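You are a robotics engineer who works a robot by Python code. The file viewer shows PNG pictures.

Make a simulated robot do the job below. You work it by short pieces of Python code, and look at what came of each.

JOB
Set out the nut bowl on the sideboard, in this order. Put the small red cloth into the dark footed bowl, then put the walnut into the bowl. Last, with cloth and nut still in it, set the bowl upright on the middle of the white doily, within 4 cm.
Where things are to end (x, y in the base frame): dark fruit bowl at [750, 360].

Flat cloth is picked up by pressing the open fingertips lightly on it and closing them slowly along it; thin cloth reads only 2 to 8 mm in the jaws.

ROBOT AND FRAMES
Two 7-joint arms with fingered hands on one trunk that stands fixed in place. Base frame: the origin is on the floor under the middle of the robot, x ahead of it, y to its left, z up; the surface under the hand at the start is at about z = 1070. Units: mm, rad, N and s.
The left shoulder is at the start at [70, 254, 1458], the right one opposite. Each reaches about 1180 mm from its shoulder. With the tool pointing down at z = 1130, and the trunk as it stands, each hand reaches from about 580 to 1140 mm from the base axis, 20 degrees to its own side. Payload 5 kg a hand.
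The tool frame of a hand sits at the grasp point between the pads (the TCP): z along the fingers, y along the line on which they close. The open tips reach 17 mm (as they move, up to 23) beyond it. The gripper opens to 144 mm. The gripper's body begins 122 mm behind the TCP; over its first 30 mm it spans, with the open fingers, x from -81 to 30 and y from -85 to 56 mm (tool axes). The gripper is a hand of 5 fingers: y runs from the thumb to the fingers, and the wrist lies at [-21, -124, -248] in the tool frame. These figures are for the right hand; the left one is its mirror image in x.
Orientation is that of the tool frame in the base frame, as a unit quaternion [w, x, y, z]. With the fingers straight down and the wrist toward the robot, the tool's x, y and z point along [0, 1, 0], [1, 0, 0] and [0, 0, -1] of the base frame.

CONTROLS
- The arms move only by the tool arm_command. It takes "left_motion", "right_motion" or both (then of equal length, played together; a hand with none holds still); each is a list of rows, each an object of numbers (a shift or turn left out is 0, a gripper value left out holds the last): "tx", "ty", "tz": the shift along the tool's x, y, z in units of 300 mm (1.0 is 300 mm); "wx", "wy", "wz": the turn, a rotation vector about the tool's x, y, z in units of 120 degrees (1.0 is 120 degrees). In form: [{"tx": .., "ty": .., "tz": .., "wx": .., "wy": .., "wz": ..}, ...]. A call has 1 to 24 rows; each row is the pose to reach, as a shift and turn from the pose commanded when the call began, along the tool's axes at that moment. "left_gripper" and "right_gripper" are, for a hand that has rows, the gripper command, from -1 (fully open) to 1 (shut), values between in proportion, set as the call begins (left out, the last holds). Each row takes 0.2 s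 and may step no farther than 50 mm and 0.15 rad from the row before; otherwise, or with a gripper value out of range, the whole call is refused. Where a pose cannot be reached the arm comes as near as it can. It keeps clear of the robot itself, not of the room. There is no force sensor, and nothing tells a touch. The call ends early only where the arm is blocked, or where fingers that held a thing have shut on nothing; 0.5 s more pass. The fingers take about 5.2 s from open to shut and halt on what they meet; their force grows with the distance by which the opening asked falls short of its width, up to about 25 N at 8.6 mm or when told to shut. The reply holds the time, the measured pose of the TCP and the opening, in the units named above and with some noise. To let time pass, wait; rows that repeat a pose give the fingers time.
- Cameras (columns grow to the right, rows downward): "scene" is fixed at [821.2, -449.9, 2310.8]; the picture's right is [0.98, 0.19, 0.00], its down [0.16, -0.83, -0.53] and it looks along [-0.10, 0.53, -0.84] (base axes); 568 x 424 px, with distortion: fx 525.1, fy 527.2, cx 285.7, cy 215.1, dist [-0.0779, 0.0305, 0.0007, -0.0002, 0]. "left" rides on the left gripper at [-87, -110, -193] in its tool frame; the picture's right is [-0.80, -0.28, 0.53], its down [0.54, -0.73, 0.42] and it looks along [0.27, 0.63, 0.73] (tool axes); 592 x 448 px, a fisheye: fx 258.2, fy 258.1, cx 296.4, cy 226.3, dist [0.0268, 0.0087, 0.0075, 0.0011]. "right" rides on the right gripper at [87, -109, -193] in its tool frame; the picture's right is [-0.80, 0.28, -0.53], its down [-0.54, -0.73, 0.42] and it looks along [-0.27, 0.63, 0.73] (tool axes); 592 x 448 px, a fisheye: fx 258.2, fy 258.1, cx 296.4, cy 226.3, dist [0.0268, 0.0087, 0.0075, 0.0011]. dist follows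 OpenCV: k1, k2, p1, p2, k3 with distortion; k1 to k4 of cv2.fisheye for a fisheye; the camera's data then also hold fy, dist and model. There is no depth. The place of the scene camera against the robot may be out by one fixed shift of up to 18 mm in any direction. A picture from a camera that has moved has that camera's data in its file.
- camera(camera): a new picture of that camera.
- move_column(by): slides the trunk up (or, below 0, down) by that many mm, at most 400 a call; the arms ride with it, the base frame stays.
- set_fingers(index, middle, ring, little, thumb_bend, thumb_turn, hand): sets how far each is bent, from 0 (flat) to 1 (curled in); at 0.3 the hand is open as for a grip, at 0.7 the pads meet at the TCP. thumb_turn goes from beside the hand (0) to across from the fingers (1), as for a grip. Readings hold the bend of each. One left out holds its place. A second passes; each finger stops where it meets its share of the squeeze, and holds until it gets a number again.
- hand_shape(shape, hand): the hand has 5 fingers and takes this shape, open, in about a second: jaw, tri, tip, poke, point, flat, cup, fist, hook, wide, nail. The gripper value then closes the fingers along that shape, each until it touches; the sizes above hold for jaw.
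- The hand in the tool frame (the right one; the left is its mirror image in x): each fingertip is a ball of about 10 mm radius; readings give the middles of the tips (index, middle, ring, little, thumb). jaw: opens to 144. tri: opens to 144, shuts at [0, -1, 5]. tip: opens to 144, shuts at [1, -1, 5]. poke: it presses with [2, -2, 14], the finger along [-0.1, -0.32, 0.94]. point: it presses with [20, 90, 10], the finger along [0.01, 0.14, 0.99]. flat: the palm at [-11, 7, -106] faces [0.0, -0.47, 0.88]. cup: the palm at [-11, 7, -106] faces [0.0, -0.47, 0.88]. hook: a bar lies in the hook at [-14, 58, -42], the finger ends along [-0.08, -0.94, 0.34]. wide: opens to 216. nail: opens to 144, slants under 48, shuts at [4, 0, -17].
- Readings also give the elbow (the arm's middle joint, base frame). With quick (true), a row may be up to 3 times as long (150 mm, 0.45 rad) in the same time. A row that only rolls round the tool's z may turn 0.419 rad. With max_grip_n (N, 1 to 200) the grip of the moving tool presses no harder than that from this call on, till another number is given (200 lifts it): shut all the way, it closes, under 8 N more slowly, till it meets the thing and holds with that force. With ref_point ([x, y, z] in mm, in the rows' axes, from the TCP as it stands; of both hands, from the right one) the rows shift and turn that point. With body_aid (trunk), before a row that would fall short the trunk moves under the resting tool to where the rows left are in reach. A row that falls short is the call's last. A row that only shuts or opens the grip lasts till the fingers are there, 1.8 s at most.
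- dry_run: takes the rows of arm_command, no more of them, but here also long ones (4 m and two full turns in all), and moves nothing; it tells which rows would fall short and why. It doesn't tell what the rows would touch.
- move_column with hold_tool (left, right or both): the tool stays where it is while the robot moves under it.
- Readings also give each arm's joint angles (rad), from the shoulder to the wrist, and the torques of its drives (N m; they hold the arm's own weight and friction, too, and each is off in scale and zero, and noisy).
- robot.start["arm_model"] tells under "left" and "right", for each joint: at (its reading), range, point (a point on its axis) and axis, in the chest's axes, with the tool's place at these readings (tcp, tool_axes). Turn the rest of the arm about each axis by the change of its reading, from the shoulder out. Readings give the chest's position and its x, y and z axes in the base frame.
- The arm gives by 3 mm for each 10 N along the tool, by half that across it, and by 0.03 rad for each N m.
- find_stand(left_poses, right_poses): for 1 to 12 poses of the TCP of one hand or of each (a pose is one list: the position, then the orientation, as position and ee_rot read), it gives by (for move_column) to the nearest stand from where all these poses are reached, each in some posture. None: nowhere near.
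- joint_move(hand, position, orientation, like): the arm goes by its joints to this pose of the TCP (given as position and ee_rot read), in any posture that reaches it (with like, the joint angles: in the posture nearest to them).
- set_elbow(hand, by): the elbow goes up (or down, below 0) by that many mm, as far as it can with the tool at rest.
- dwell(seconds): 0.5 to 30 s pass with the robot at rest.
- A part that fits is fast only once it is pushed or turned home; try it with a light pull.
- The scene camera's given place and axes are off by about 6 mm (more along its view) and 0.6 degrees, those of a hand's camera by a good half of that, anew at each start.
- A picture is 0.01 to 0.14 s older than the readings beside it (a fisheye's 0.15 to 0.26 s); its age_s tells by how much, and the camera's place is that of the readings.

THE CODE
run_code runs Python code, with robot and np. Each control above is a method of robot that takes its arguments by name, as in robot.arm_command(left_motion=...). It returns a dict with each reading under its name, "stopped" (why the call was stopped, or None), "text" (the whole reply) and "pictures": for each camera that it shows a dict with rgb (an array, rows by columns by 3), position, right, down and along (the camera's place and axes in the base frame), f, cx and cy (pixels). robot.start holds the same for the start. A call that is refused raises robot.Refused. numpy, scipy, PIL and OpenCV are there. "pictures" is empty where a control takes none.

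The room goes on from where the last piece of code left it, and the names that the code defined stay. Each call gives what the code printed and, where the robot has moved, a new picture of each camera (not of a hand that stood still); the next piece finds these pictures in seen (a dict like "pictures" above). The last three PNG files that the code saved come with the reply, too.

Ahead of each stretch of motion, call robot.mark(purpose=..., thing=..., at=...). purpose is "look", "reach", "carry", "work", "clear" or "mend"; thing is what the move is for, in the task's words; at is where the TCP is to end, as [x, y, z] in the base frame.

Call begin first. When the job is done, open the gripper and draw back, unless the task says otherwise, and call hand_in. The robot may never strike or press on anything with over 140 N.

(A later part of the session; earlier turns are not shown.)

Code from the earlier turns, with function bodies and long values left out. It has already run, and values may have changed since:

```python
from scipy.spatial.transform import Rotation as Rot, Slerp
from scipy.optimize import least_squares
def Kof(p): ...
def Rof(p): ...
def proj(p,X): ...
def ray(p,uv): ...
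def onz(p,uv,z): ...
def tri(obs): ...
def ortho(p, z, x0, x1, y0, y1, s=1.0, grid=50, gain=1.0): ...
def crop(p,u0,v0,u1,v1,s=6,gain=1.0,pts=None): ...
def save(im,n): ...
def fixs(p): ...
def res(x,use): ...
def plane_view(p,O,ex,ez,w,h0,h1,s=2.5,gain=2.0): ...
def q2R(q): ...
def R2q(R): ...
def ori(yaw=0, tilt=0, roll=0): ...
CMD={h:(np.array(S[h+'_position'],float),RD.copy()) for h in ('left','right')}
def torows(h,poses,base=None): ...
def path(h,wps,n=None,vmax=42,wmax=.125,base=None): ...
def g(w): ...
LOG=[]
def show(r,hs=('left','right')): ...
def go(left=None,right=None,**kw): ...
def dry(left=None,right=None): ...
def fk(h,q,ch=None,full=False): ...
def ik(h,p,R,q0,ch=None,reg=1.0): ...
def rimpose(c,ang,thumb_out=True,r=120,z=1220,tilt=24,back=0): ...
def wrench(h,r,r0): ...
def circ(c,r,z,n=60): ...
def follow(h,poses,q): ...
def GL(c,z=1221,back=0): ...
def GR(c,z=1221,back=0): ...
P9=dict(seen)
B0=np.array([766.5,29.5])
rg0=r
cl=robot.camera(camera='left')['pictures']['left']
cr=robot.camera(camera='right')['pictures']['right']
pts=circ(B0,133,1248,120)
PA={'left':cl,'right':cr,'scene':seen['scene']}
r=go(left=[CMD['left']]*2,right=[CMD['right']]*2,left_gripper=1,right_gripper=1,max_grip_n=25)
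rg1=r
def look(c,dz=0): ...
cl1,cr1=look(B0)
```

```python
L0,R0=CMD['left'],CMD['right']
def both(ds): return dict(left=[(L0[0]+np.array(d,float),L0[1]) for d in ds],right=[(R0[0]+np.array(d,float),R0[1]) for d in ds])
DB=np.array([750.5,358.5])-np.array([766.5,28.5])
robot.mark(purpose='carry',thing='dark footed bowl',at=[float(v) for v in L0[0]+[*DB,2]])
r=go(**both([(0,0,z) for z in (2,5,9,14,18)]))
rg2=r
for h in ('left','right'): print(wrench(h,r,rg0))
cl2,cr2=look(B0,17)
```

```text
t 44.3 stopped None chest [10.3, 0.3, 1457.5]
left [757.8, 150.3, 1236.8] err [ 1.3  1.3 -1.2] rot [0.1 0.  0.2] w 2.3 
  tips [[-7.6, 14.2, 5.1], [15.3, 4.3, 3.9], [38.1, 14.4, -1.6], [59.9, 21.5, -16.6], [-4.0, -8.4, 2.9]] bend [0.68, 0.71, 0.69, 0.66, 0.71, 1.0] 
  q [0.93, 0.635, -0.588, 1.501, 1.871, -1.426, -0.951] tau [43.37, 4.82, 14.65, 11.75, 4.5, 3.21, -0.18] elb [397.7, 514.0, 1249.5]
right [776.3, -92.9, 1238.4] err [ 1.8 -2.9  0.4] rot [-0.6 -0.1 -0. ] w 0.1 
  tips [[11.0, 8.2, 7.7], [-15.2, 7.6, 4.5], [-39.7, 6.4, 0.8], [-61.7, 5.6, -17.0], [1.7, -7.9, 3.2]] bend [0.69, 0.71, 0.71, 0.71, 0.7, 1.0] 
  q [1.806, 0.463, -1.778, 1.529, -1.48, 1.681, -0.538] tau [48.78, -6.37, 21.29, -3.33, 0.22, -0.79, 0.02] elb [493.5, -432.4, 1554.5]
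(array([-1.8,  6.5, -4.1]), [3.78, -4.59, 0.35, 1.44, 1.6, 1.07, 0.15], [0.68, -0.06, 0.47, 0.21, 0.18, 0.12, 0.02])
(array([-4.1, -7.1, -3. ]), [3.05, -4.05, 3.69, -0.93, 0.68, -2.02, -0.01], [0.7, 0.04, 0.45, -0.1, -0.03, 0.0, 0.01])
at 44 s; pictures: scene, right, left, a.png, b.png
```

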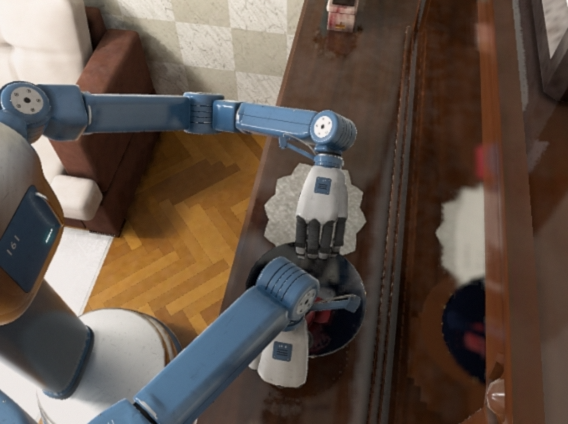

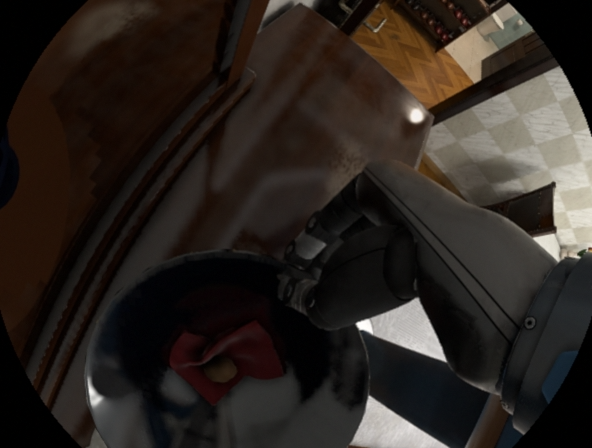

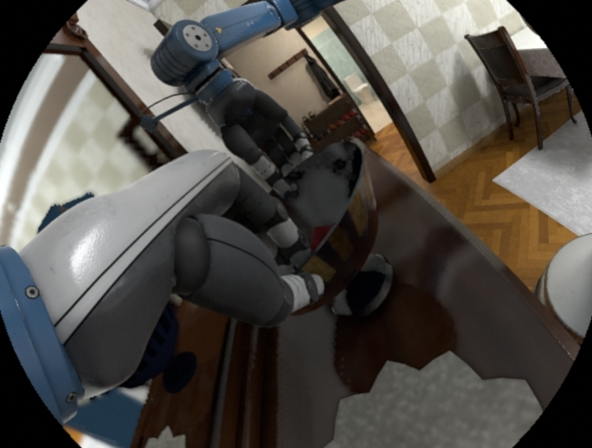

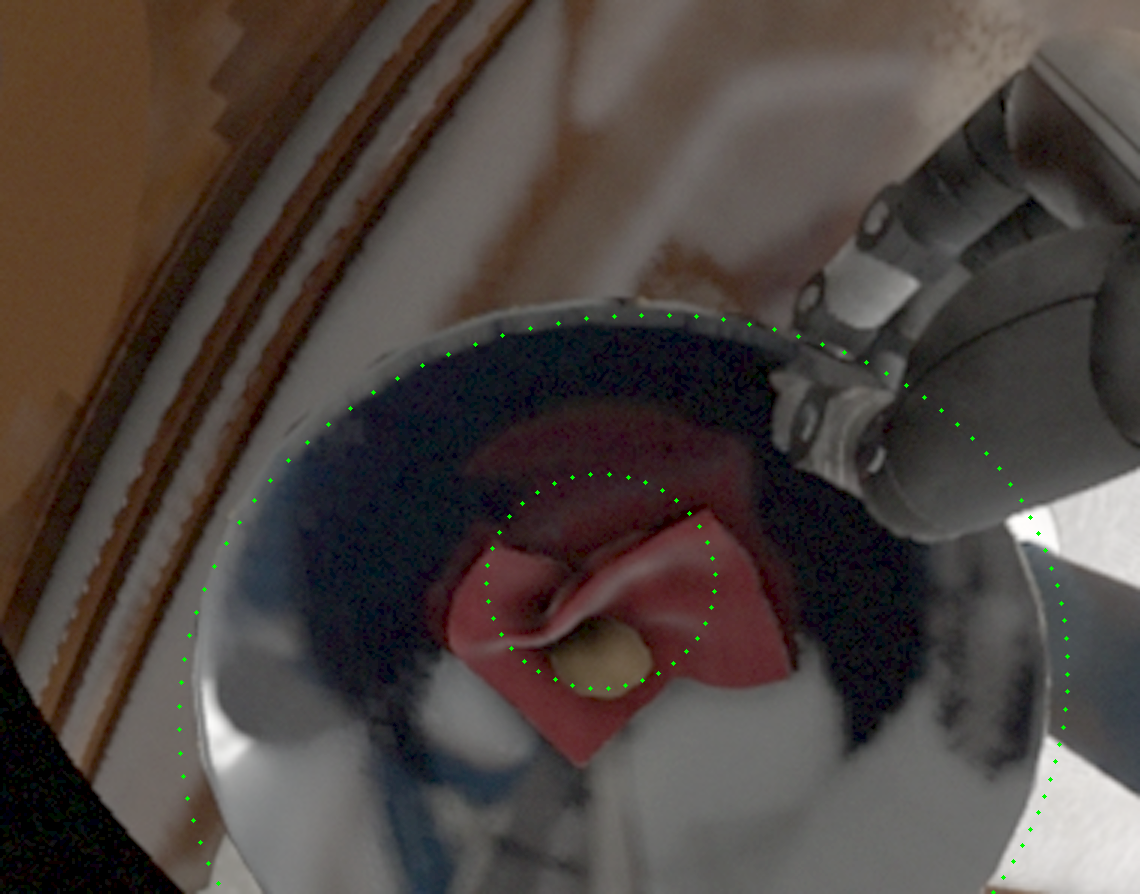

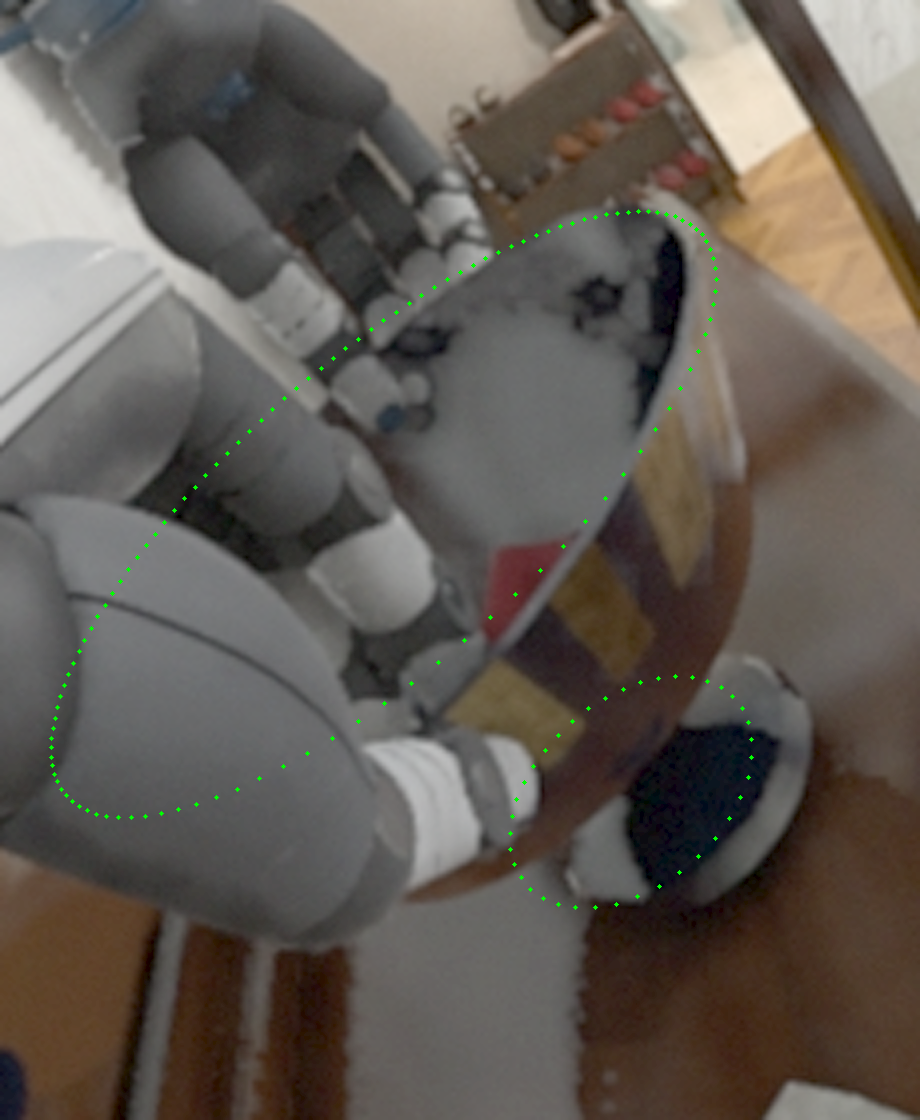

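```python
def cR(a): return np.array(a,float)/3+[20-.5,150-.5]
def cL(a): return np.array(a,float)/4+[190-.5,90-.5]
def bowlpts(x,r,dz,n=720):
    R=Rot.from_rotvec(np.radians([x[3],x[4],0])).as_matrix()
    return circ((0,0),r,dz,n)@R.T+x[:3]
def fitb(obs,x0):
    def f(x):
        o=[]
        for p,uv,r,dz in obs:
            poly=proj(p,bowlpts(x,r,dz,360));a=poly[:-1];b=poly[1:];ab=b-a
            for u in uv:
                t=np.clip(((u-a)*ab).sum(1)/(ab*ab).sum(1),0,1);d=u-(a+t[:,None]*ab);n=np.linalg.norm(d,axis=1);i=n.argmin()
                o.append(n[i]*np.sign(ab[i,0]*d[i,1]-ab[i,1]*d[i,0]))
        return o
    s=least_squares(f,x0,loss='soft_l1');F=bowlpts(s.x,56,-176)
    print('pose',s.x,'rms',np.std(s.fun).round(2),'foot',F.mean(0),'low',F[F[:,2].argmin()]);return s.x
x1=fitb([(cr1,cR([(220,880),(178,760),(176,650),(215,535),(300,420),(420,340),(540,303),(640,296),(760,310),(1050,570),(1060,670),(1040,780),(1000,865)]),134.5,0),
 (cl1,cL([(450,283),(560,230),(650,212),(710,230),(732,280),(715,360),(670,450),(600,540),(510,630),(400,708)]),134.5,0),
 (cl1,cL([(765,760),(740,835),(680,895),(600,922),(530,905)]),57,-176)],[766,29,1248,0,0])
x2=fitb([(cr2,cR([(255,880),(205,770),(195,660),(228,540),(310,420),(420,345),(530,305),(630,297),(750,315),(1035,580),(1050,680),(1030,780),(985,870)]),134.5,0),
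 (cl2,cL([(450,288),(540,228),(620,200),(675,215),(695,270),(683,350),(650,445),(595,540),(520,630),(440,705)]),134.5,0),
 (cl2,cL([(812,740),(795,810),(740,878),(670,908),(590,900)]),57,-176)],[770,29,1262,0,6])
cs=robot.camera(camera='scene')['pictures']['scene']
save(np.hstack([crop(p,215,190,385,400,3,1.8) for p in (PA['scene'],cs)]),'a.png')
save(np.hstack([crop(p,130,280,230,420,5,2.5) for p in (cl1,cl2)]),'b.png')
```

```text
pose [ 765.8   28.5 1243.8    0.2    0.1] rms 0.84 foot [ 765.6   29.1 1067.8] low [ 794.3  -19.  1067.6]
pose [ 773.1   29.9 1248.9    0.8    7.5] rms 2.17 foot [ 750.1   32.2 1074.5] low [ 805.2   26.4 1067.1]
at 44 s; pictures: a.png, b.png
```

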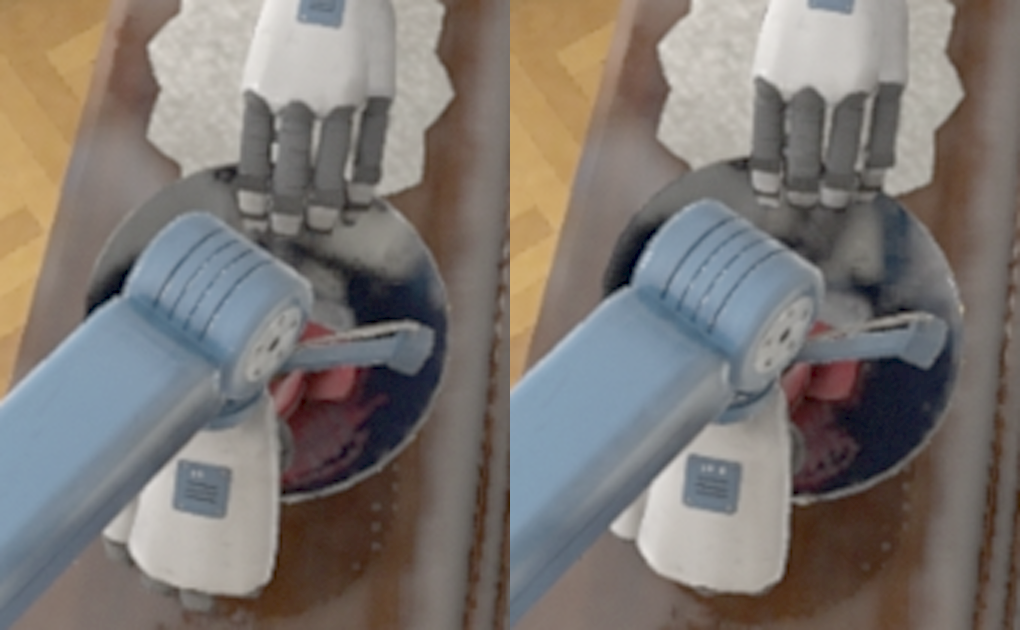

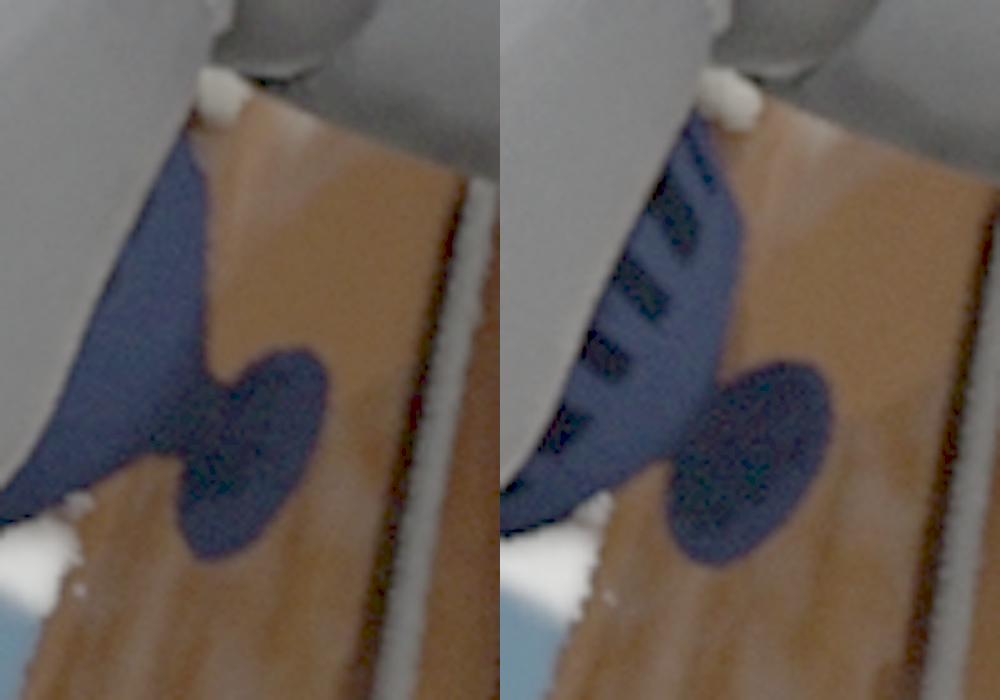

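```python
robot.mark(purpose='mend',thing='dark footed bowl',at=[float(v) for v in L0[0]+[-18,0,5]])
r=go(**both([(-3,0,16.5),(-8,0,14),(-13,0,11),(-17,0,8),(-18,0,5)]))
rg3=r
for h in ('left','right'): print(wrench(h,r,rg0))
cl3,cr3=look((750,29),-3)
```

```text
t 45.6 stopped None chest [7.3, -0.7, 1456.6]
left [737.0, 149.6, 1230.3] err [-1.5  0.6  5.3] rot [-0.2 -0.8  0.1] w 2.3 
  tips [[-7.6, 14.2, 5.1], [15.6, 6.4, 3.7], [37.7, 13.0, -0.5], [60.0, 15.1, -17.9], [-2.8, -7.9, 2.6]] bend [0.68, 0.71, 0.7, 0.69, 0.71, 1.0] 
  q [0.888, 0.66, -0.574, 1.559, 1.869, -1.401, -0.951] tau [35.39, 5.86, 11.71, 9.57, 2.58, 2.65, -0.1] elb [382.5, 524.7, 1237.8]
right [756.7, -93.1, 1232.2] err [ 0.2 -3.1  7.2] rot [-0.1 -0.8 -0.3] w 0.1 
  tips [[11.7, 6.8, 7.6], [-15.2, 7.6, 4.5], [-40.2, 5.4, 0.0], [-61.7, 5.6, -17.0], [0.7, -9.6, 3.2]] bend [0.69, 0.71, 0.71, 0.71, 0.7, 1.0] 
  q [1.801, 0.487, -1.778, 1.59, -1.491, 1.665, -0.492] tau [39.46, -8.58, 16.12, -2.05, 0.41, -1.17, -0.04] elb [488.1, -444.6, 1546.1]
(array([-2.4,  5.8,  6.1]), [-4.2, -3.55, -2.59, -0.74, -0.32, 0.51, 0.23], [0.66, -0.07, 0.47, 0.21, 0.18, 0.12, 0.02])
(array([ -5.2, -10. ,  10.9]), [-6.27, -6.26, -1.48, 0.35, 0.87, -2.4, -0.07], [0.68, 0.04, 0.46, -0.09, -0.03, -0.0, 0.01])
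at 46 s; pictures: scene, right, left, a.png, b.png
```

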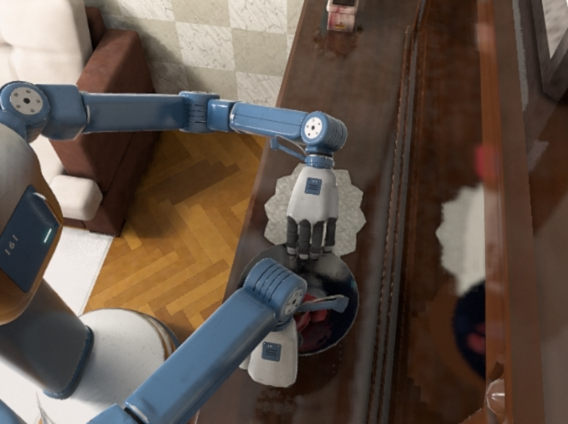

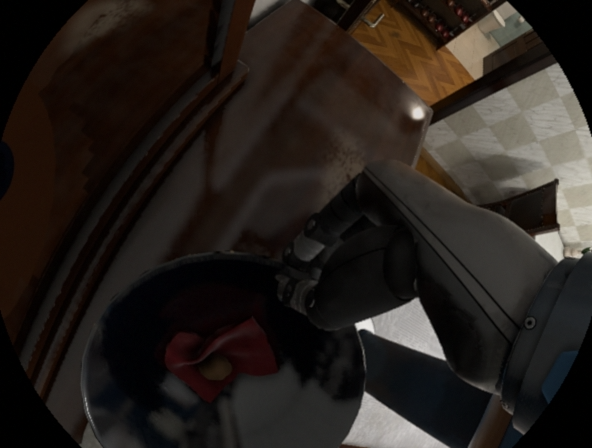

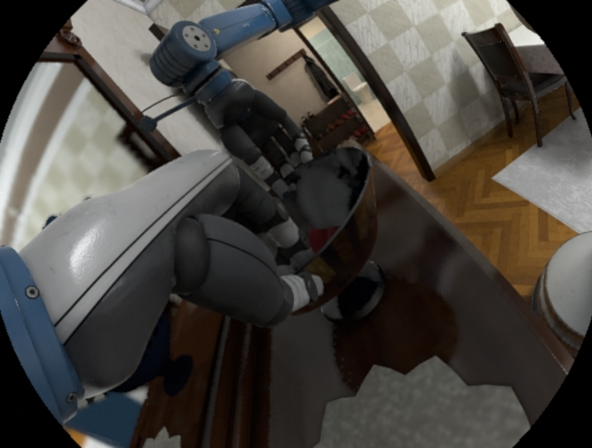

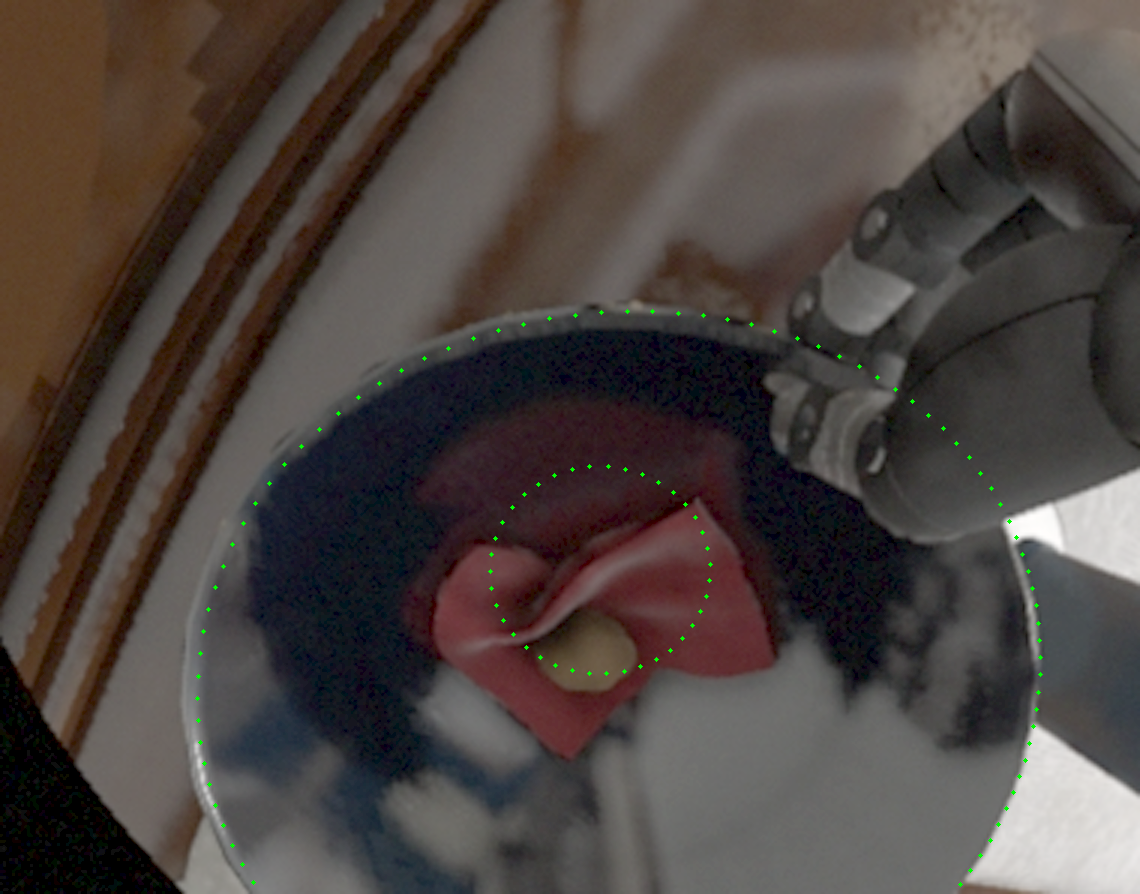

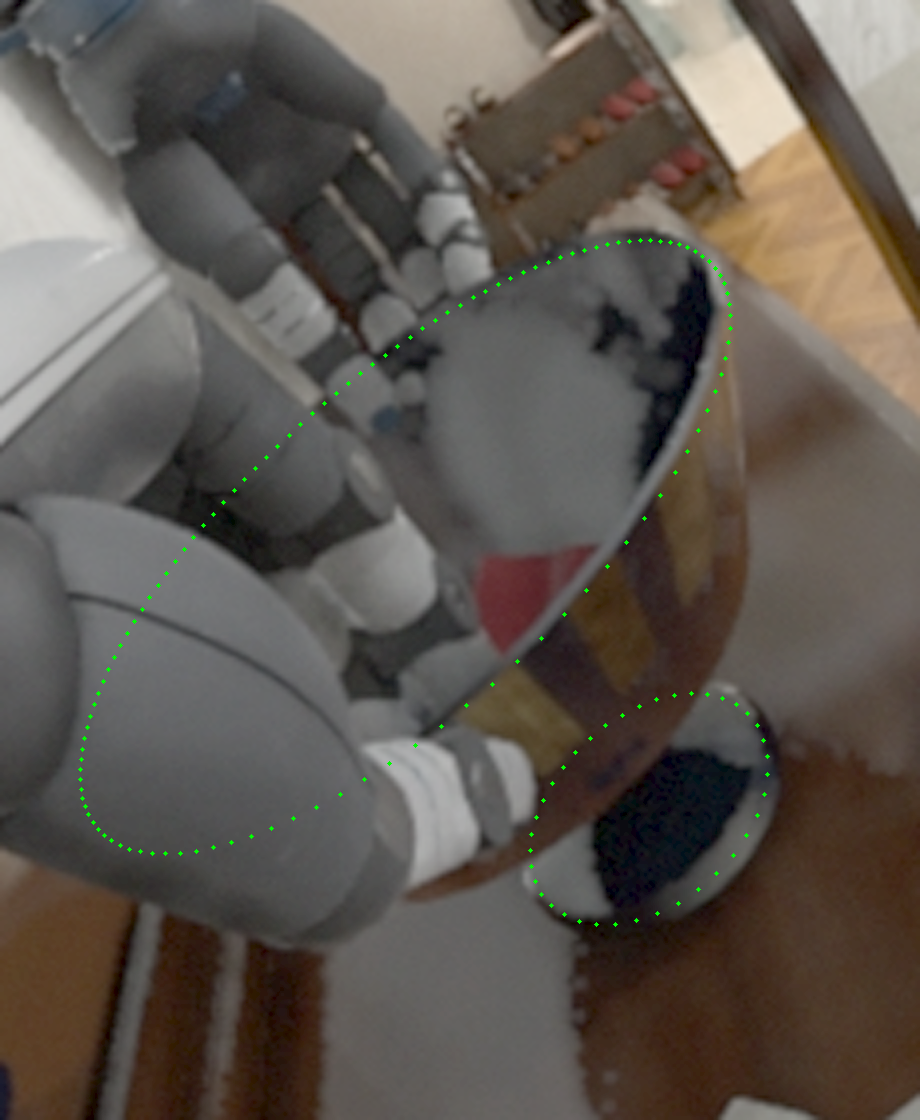

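```python
x3=fitb([(cr3,cR([(243,880),(197,775),(183,670),(215,550),(300,430),(420,348),(530,312),(630,304),(750,323),(1025,570),(1040,680),(1020,780),(975,870)]),134.5,0),
 (cl3,cL([(450,305),(550,250),(640,228),(695,240),(720,290),(705,370),(668,455),(605,550),(520,648),(440,716)]),134.5,0),
 (cl3,cL([(778,765),(760,830),(700,895),(620,922),(545,905)]),57,-176)],[752,29,1246,0,0])
def tips(r,h): return np.array(r[h+'_position'])+np.array(r[h+'_fingertips'])@q2R(r[h+'_ee_rot']).T
save(np.hstack([crop(c_,250,130,350,320,5,1.8,pts=proj(c_,np.vstack([tips(r_,'left'),tips(r_,'right')]))) for c_,r_ in ((cl1,rg1),(cl3,rg3))]),'a.png')
save(np.hstack([crop(c_,260,200,360,330,6,2.4,pts=proj(c_,tips(r_,'right'))) for c_,r_ in ((cr1,rg1),(cr3,rg3))]),'b.png')
save(crop(P9['left'],200,60,340,210,6,1.8,pts=proj(P9['left'],tips(LOG[-5],'right'))),'c.png')
```

```text
pose [ 753.    30.4 1245.8    0.4    1.8] rms 0.92 foot [ 747.5   31.8 1069.8] low [ 801.9   18.7 1068. ]
at 46 s; pictures: a.png, b.png, c.png
```

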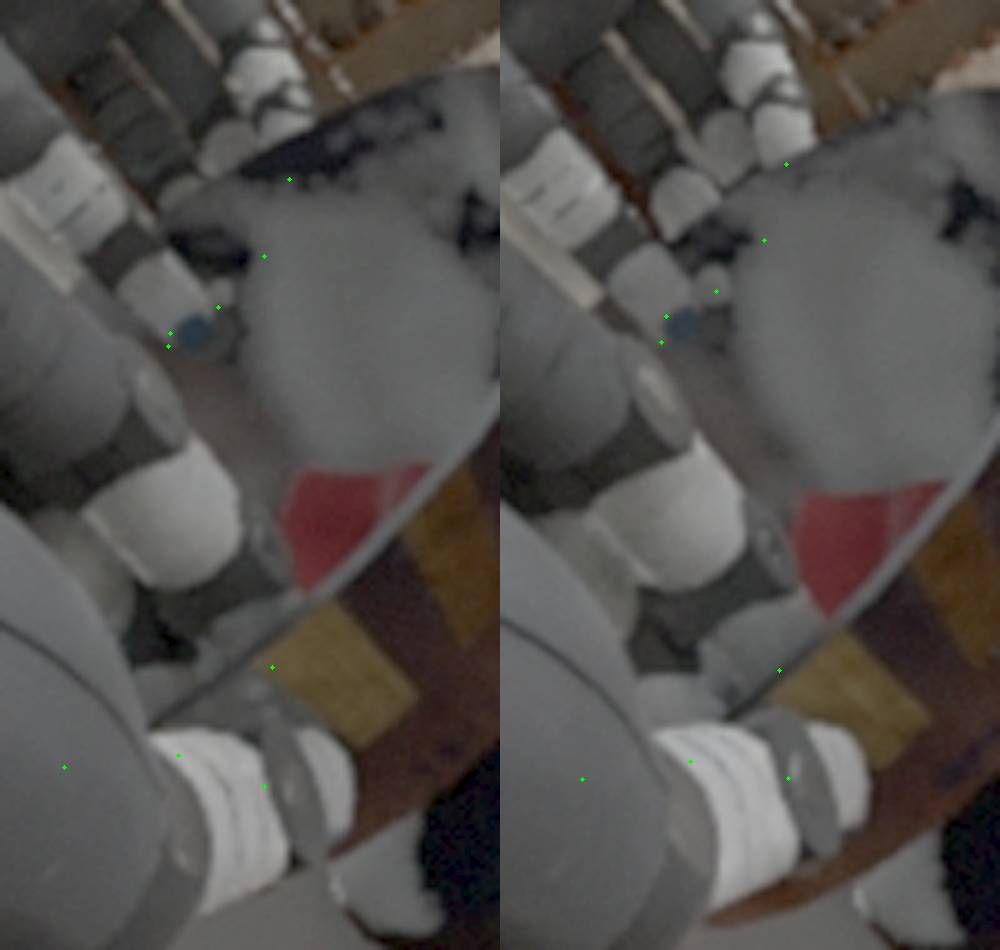

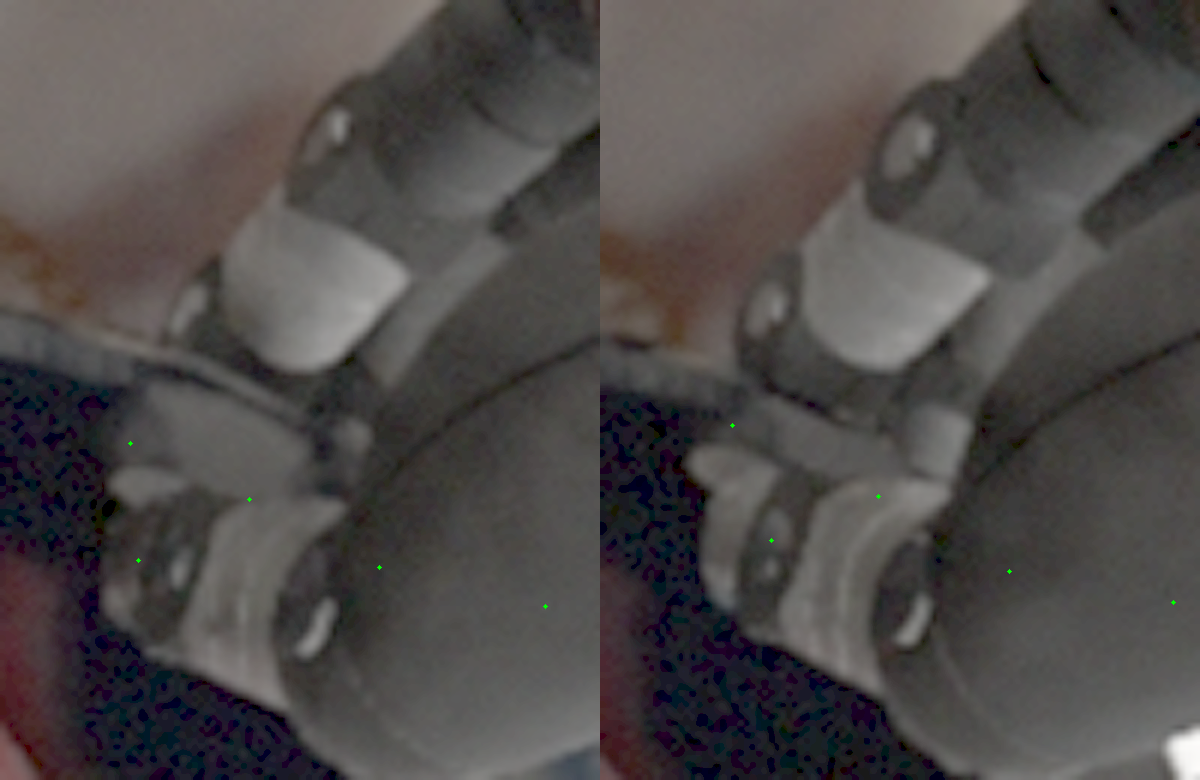

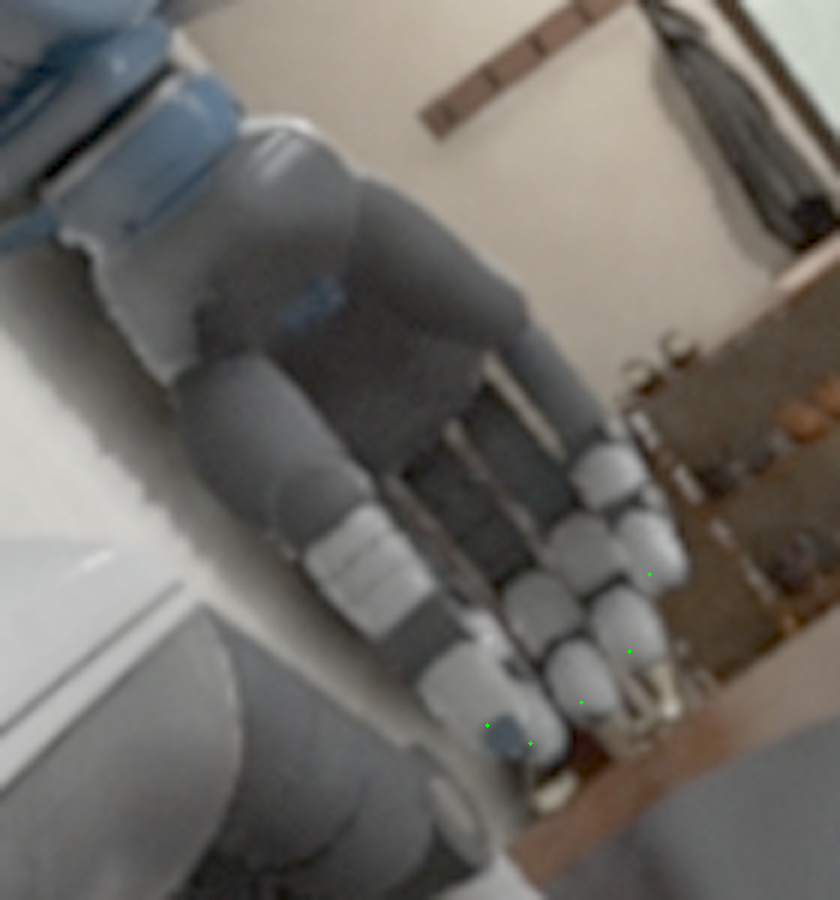

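```python
Lg=(np.array([762.5,133.5,1195.]),ori(-103,24));Rg=(np.array([736.,-72.5,1195.]),ori(-92,-24))
robot.mark(purpose='mend',thing='dark footed bowl',at=[float(v) for v in Lg[0]])
l1=(np.array([737.5,149.5,1229.5]),CMD['left'][1]);r1_=(np.array([756,-91.5,1231.]),CMD['right'][1])
pl=[l1]*3+path('left',[Lg],n=7,base=l1);pr=[r1_]*3+path('right',[Rg],n=7,base=r1_)
sh=lambda P,d:(P[0]+np.array(d,float),P[1])
ex=[(0,0,35),(3,329,35),(3,329,0)]
d=dry(left=pl+[sh(Lg,e) for e in ex],right=pr+[sh(Rg,e) for e in ex])
if d['text'].startswith('every'):
    r=go(left=pl,right=pr,left_gripper=g(34),right_gripper=g(30));rh0=r
    for h in ('left','right'): print(wrench(h,r,rg0))
    cl4,cr4=look((748,30),-3)
```

```text
every row is in reach
left fingertips at the last pose, as now bent (base frame): [[755.0, 450.0, 1196.0], [780.0, 452.0, 1194.0], [800.0, 443.0, 1201.0], [823.0, 442.0, 1218.0], [764.0, 469.0, 1189.0]]
right fingertips at the last pose, as now bent (base frame): [[750.0, 252.0, 1185.0], [724.0, 252.0, 1187.0], [699.0, 252.0, 1192.0], [678.0, 246.0, 1207.0], [741.0, 266.0, 1195.0]]
t 48.2 stopped None chest [9.1, 1.1, 1457.1]
left [762.3, 132.6, 1195.8] err [-0.2 -0.9  0.8] rot [ 0.1  0.  -0. ] w 33.8 
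  tips [[-8.5, 26.4, 5.7], [15.8, 26.1, 4.9], [39.2, 28.3, 0.1], [59.8, 30.4, -15.8], [-0.2, -27.8, 3.6]] bend [0.61, 0.61, 0.6, 0.61, 0.61, 1.0] 
  q [0.979, 0.524, -0.637, 1.292, 1.911, -1.602, -1.189] tau [42.85, 7.36, 12.69, 10.66, 3.16, 1.4, -0.35] elb [432.2, 470.4, 1246.8]
right [735.8, -73.4, 1195.9] err [-0.2 -0.9  0.9] rot [-0.3 -0.  -0. ] w 29.2 
  tips [[8.6, 24.6, 6.3], [-15.3, 24.6, 6.3], [-39.0, 26.6, -0.3], [-60.4, 28.3, -17.4], [-0.4, -26.3, 4.5]] bend [0.61, 0.62, 0.62, 0.62, 0.62, 1.0] 
  q [1.763, 0.469, -1.789, 1.644, -1.501, 1.641, -0.389] tau [44.55, -2.18, 16.16, -2.28, -0.39, 1.02, 0.12] elb [497.0, -435.7, 1534.2]
(array([ 0. ,  2.5, -2.1]), [3.26, -2.05, -1.61, 0.35, 0.26, -0.74, -0.02], [0.69, -0.07, 0.43, 0.23, 0.2, 0.07, 0.02])
(array([-0.2,  0.3,  2.2]), [-1.18, 0.14, -1.44, 0.12, 0.07, -0.21, 0.09], [0.66, 0.03, 0.46, -0.08, -0.03, 0.0, 0.01])
at 48 s; pictures: scene, right, left, a.png, b.png
```

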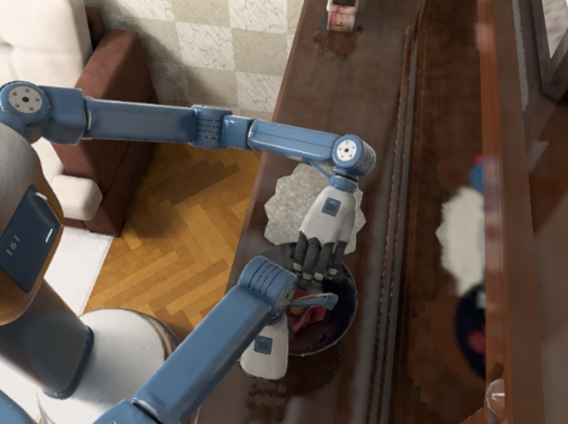

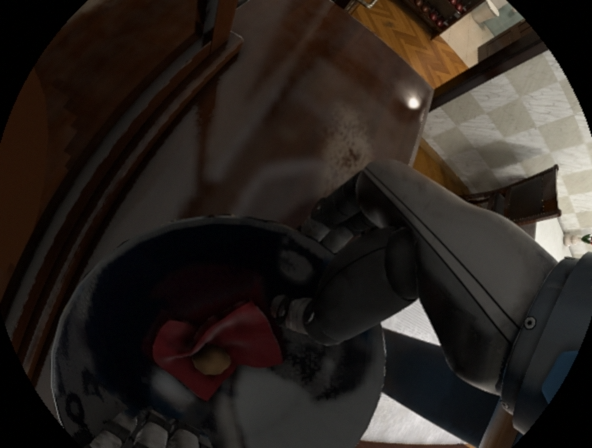

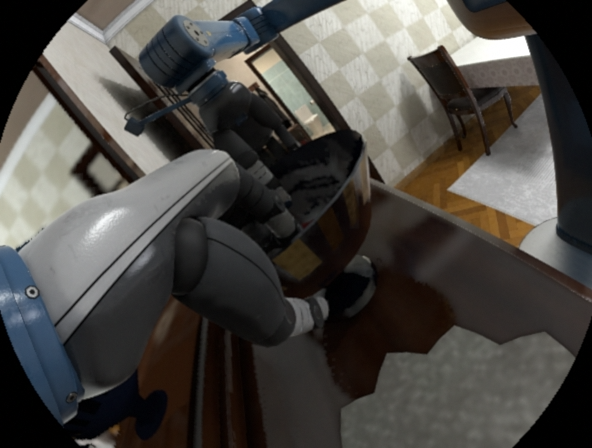

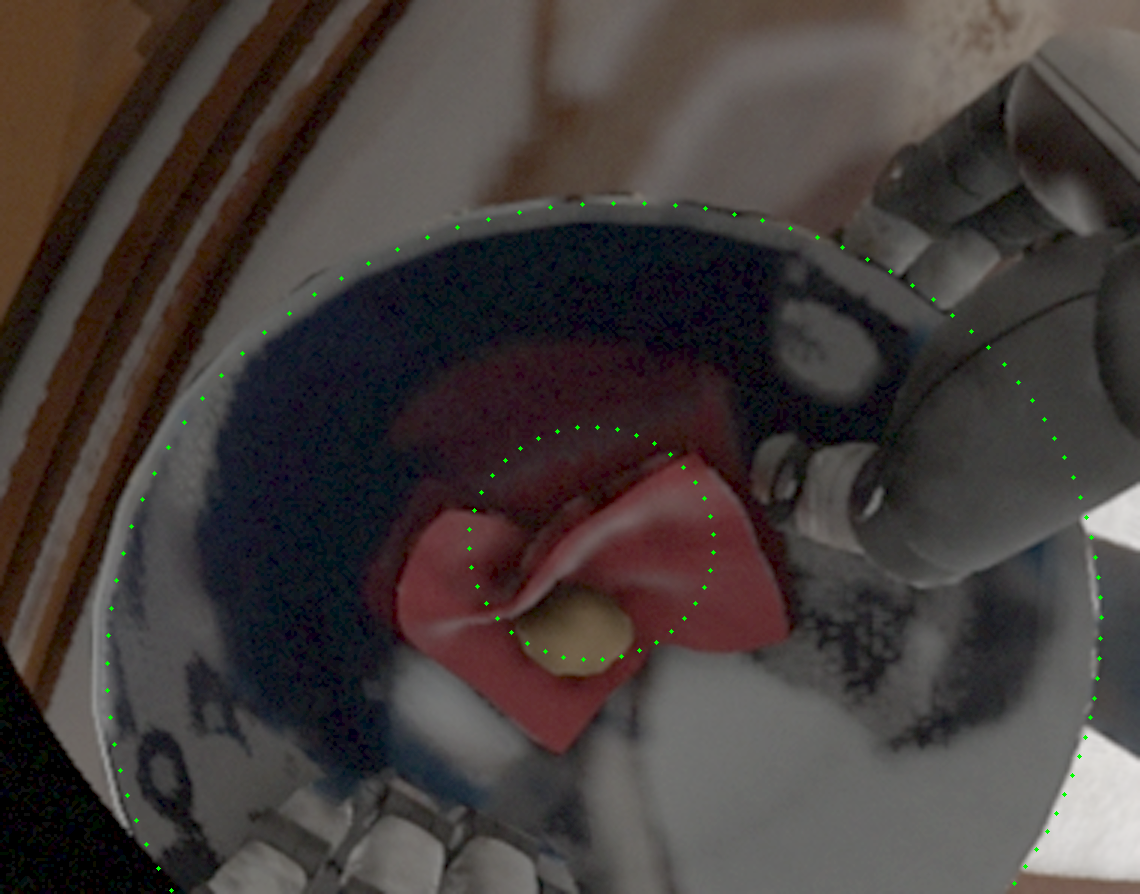

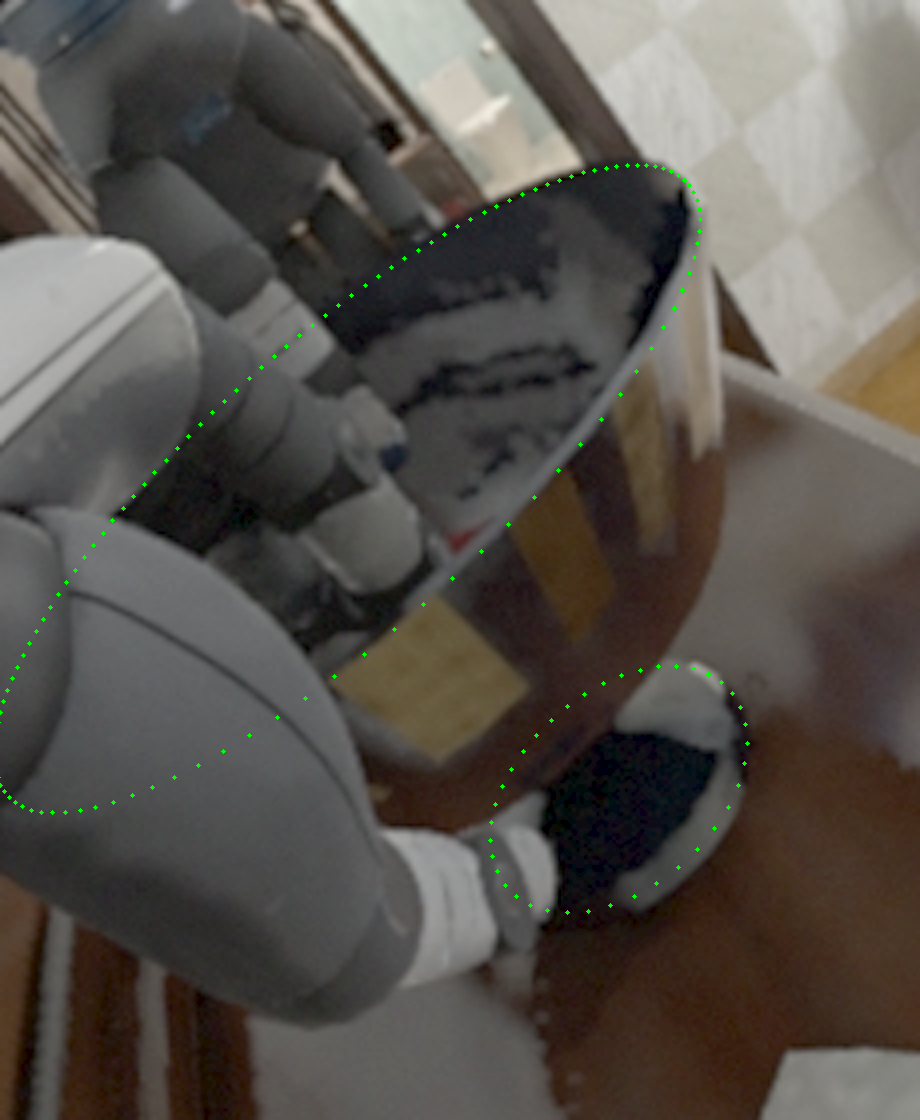

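```python
r=robot.set_fingers(index=.8,middle=.8,thumb_bend=.8,hand='right');show(r,['right']);print(wrench('right',r,rh0))
r=robot.set_fingers(index=.8,middle=.8,thumb_bend=.8,hand='left');show(r);rh1=r
for h in ('left','right'): print(wrench(h,r,rh0))
cl5,cr5=look((751,30),-3)
```

```text
t 49.1 stopped None chest [10.3, 2.0, 1457.4]
right [736.0, -70.9, 1194.3] err [ 0.   1.6 -0.7] rot [-0.1  0.1  0. ] w 7.5 
  tips [[10.3, 14.0, 3.1], [-15.9, 7.7, -1.5], [-39.0, 26.6, -0.3], [-60.4, 28.3, -17.4], [4.1, -7.9, 1.5]] bend [0.7, 0.72, 0.62, 0.62, 0.67, 1.0] 
  q [1.763, 0.468, -1.789, 1.642, -1.501, 1.641, -0.387] tau [44.28, 0.28, 15.86, -2.73, -0.69, 2.01, 0.19] elb [495.8, -434.1, 1531.2]
(array([ 0.6,  3.6, -0.6]), [-0.27, 2.46, -0.3, -0.45, -0.3, 0.99, 0.07], [0.66, 0.03, 0.46, -0.08, -0.03, 0.0, 0.01])
t 50.1 stopped None chest [10.5, 1.9, 1457.4]
left [762.3, 134.1, 1193.9] err [-0.2  0.6 -1.1] rot [ 0.1 -0.1 -0.2] w 4.5 
  tips [[-8.7, 12.5, 1.9], [15.8, 15.3, 0.9], [39.2, 28.3, 0.1], [59.8, 30.4, -15.8], [-1.4, -6.2, 1.4]] bend [0.71, 0.7, 0.6, 0.61, 0.76, 1.0] 
  q [0.979, 0.524, -0.637, 1.292, 1.911, -1.606, -1.192] tau [44.25, 4.87, 13.11, 10.47, 3.84, 1.97, -0.2] elb [431.8, 467.8, 1249.3]
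right [736.4, -73.5, 1194.3] err [ 0.4 -1.  -0.7] rot [-0.2 -0.  -0. ] w 7.4 
  tips [[10.3, 14.0, 3.1], [-15.7, 7.4, -1.9], [-39.0, 26.6, -0.3], [-60.4, 28.3, -17.4], [3.0, -7.4, 0.4]] bend [0.7, 0.72, 0.62, 0.62, 0.67, 1.0] 
  q [1.763, 0.469, -1.789, 1.644, -1.503, 1.641, -0.387] tau [42.61, -0.99, 17.71, -1.46, -0.13, 1.56, 0.02] elb [495.8, -433.9, 1531.2]
(array([-2.2,  3.3, -1. ]), [1.4, -2.49, 0.42, -0.19, 0.68, 0.57, 0.15], [0.68, -0.07, 0.43, 0.22, 0.2, 0.07, 0.02])
(array([ 2.2,  0.8, -0.1]), [-1.94, 1.19, 1.55, 0.82, 0.26, 0.54, -0.1], [0.66, 0.03, 0.46, -0.08, -0.03, 0.0, 0.01])
at 50 s; pictures: scene, right, left, a.png, b.png
```

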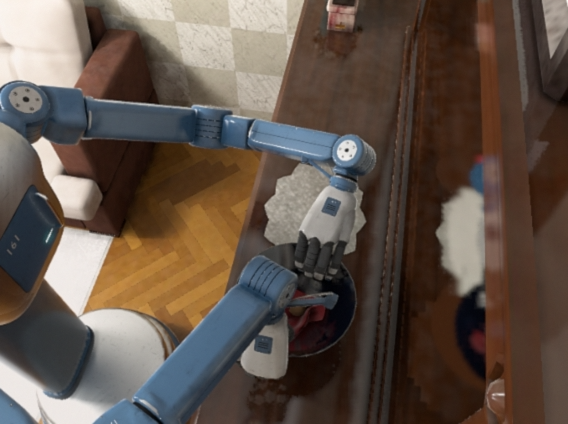

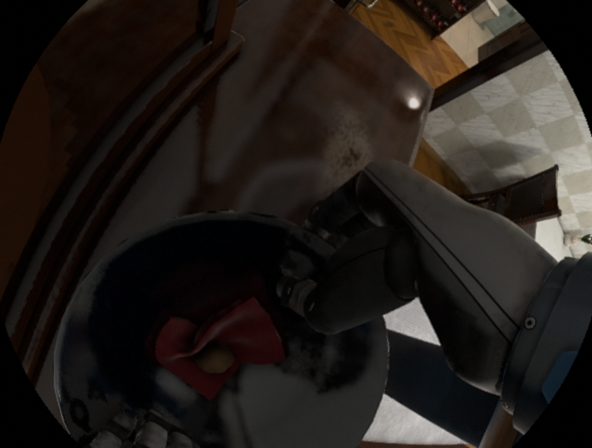

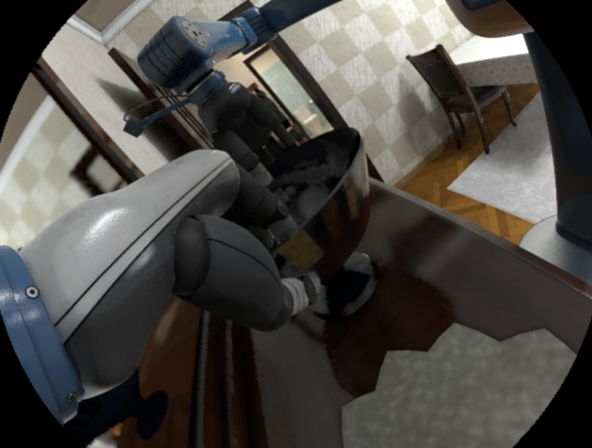

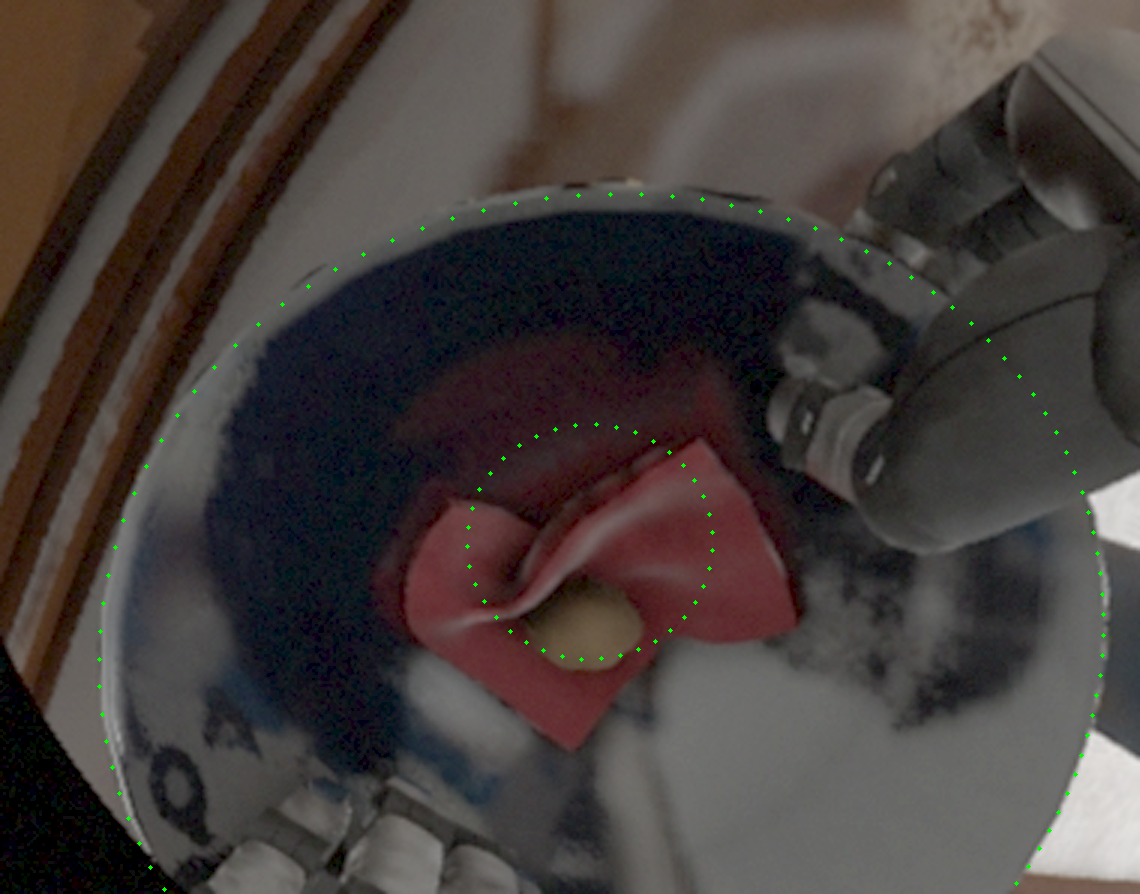

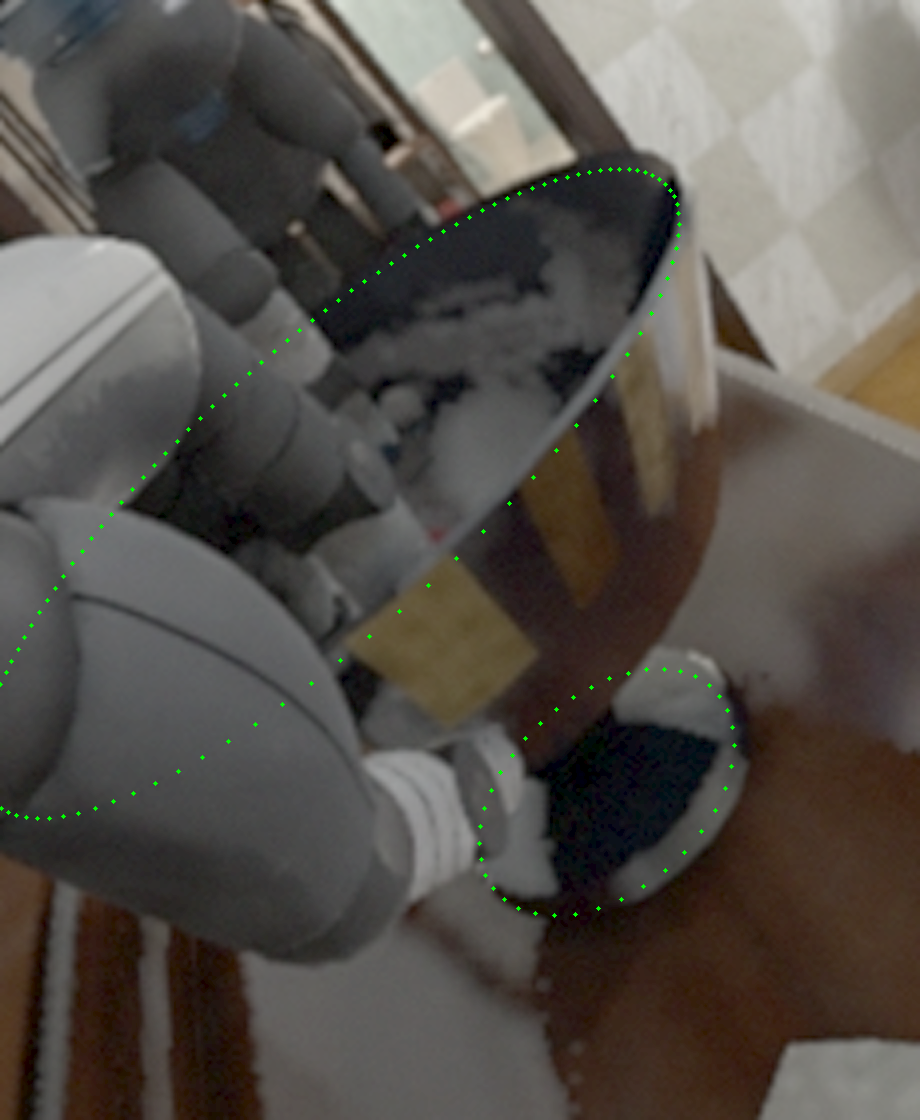

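```python
L0,R0=CMD['left'],CMD['right']
robot.mark(purpose='carry',thing='dark footed bowl',at=[float(v) for v in L0[0]+[1,329,0]])
r=go(**both([(0,0,z) for z in (3,8,15,21,25)]))
rh2=r
for h in ('left','right'): print(wrench(h,r,rh0))
cl6,cr6=look((750,30),26)
```

```text
t 51.6 stopped None chest [11.5, 0.5, 1456.9]
left [763.1, 133.3, 1220.2] err [ 0.6 -0.2  0.2] rot [ 0.2 -0.1 -0.2] w 4.5 
  tips [[-8.7, 12.5, 1.9], [15.8, 15.3, 0.9], [39.2, 28.3, 0.1], [59.8, 30.4, -15.8], [-1.4, -6.2, 1.4]] bend [0.71, 0.7, 0.6, 0.61, 0.66, 1.0] 
  q [1.005, 0.522, -0.628, 1.302, 1.916, -1.62, -1.154] tau [46.92, 4.19, 15.05, 11.64, 4.58, 2.42, -0.17] elb [435.4, 468.6, 1258.2]
right [738.0, -72.1, 1220.1] err [2.  0.4 0.1] rot [-0.2  0.1  0. ] w 7.6 
  tips [[10.5, 15.1, 3.0], [-14.6, 8.4, -1.1], [-39.0, 26.6, -0.3], [-60.4, 28.3, -17.4], [4.2, -7.2, 0.0]] bend [0.7, 0.72, 0.62, 0.62, 0.67, 1.0] 
  q [1.787, 0.471, -1.77, 1.639, -1.478, 1.672, -0.398] tau [49.39, -2.44, 20.82, -2.83, 0.03, 0.63, -0.06] elb [495.6, -435.5, 1544.4]
(array([-2.1,  3.9, -5.3]), [4.07, -3.17, 2.36, 0.98, 1.42, 1.02, 0.18], [0.68, -0.06, 0.43, 0.21, 0.2, 0.08, 0.02])
(array([ 0.2, -1.5, -8.1]), [4.84, -0.26, 4.66, -0.55, 0.42, -0.39, -0.18], [0.66, 0.04, 0.45, -0.09, -0.03, 0.0, 0.01])
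at 52 s; pictures: scene, right, left, a.png, b.png
```

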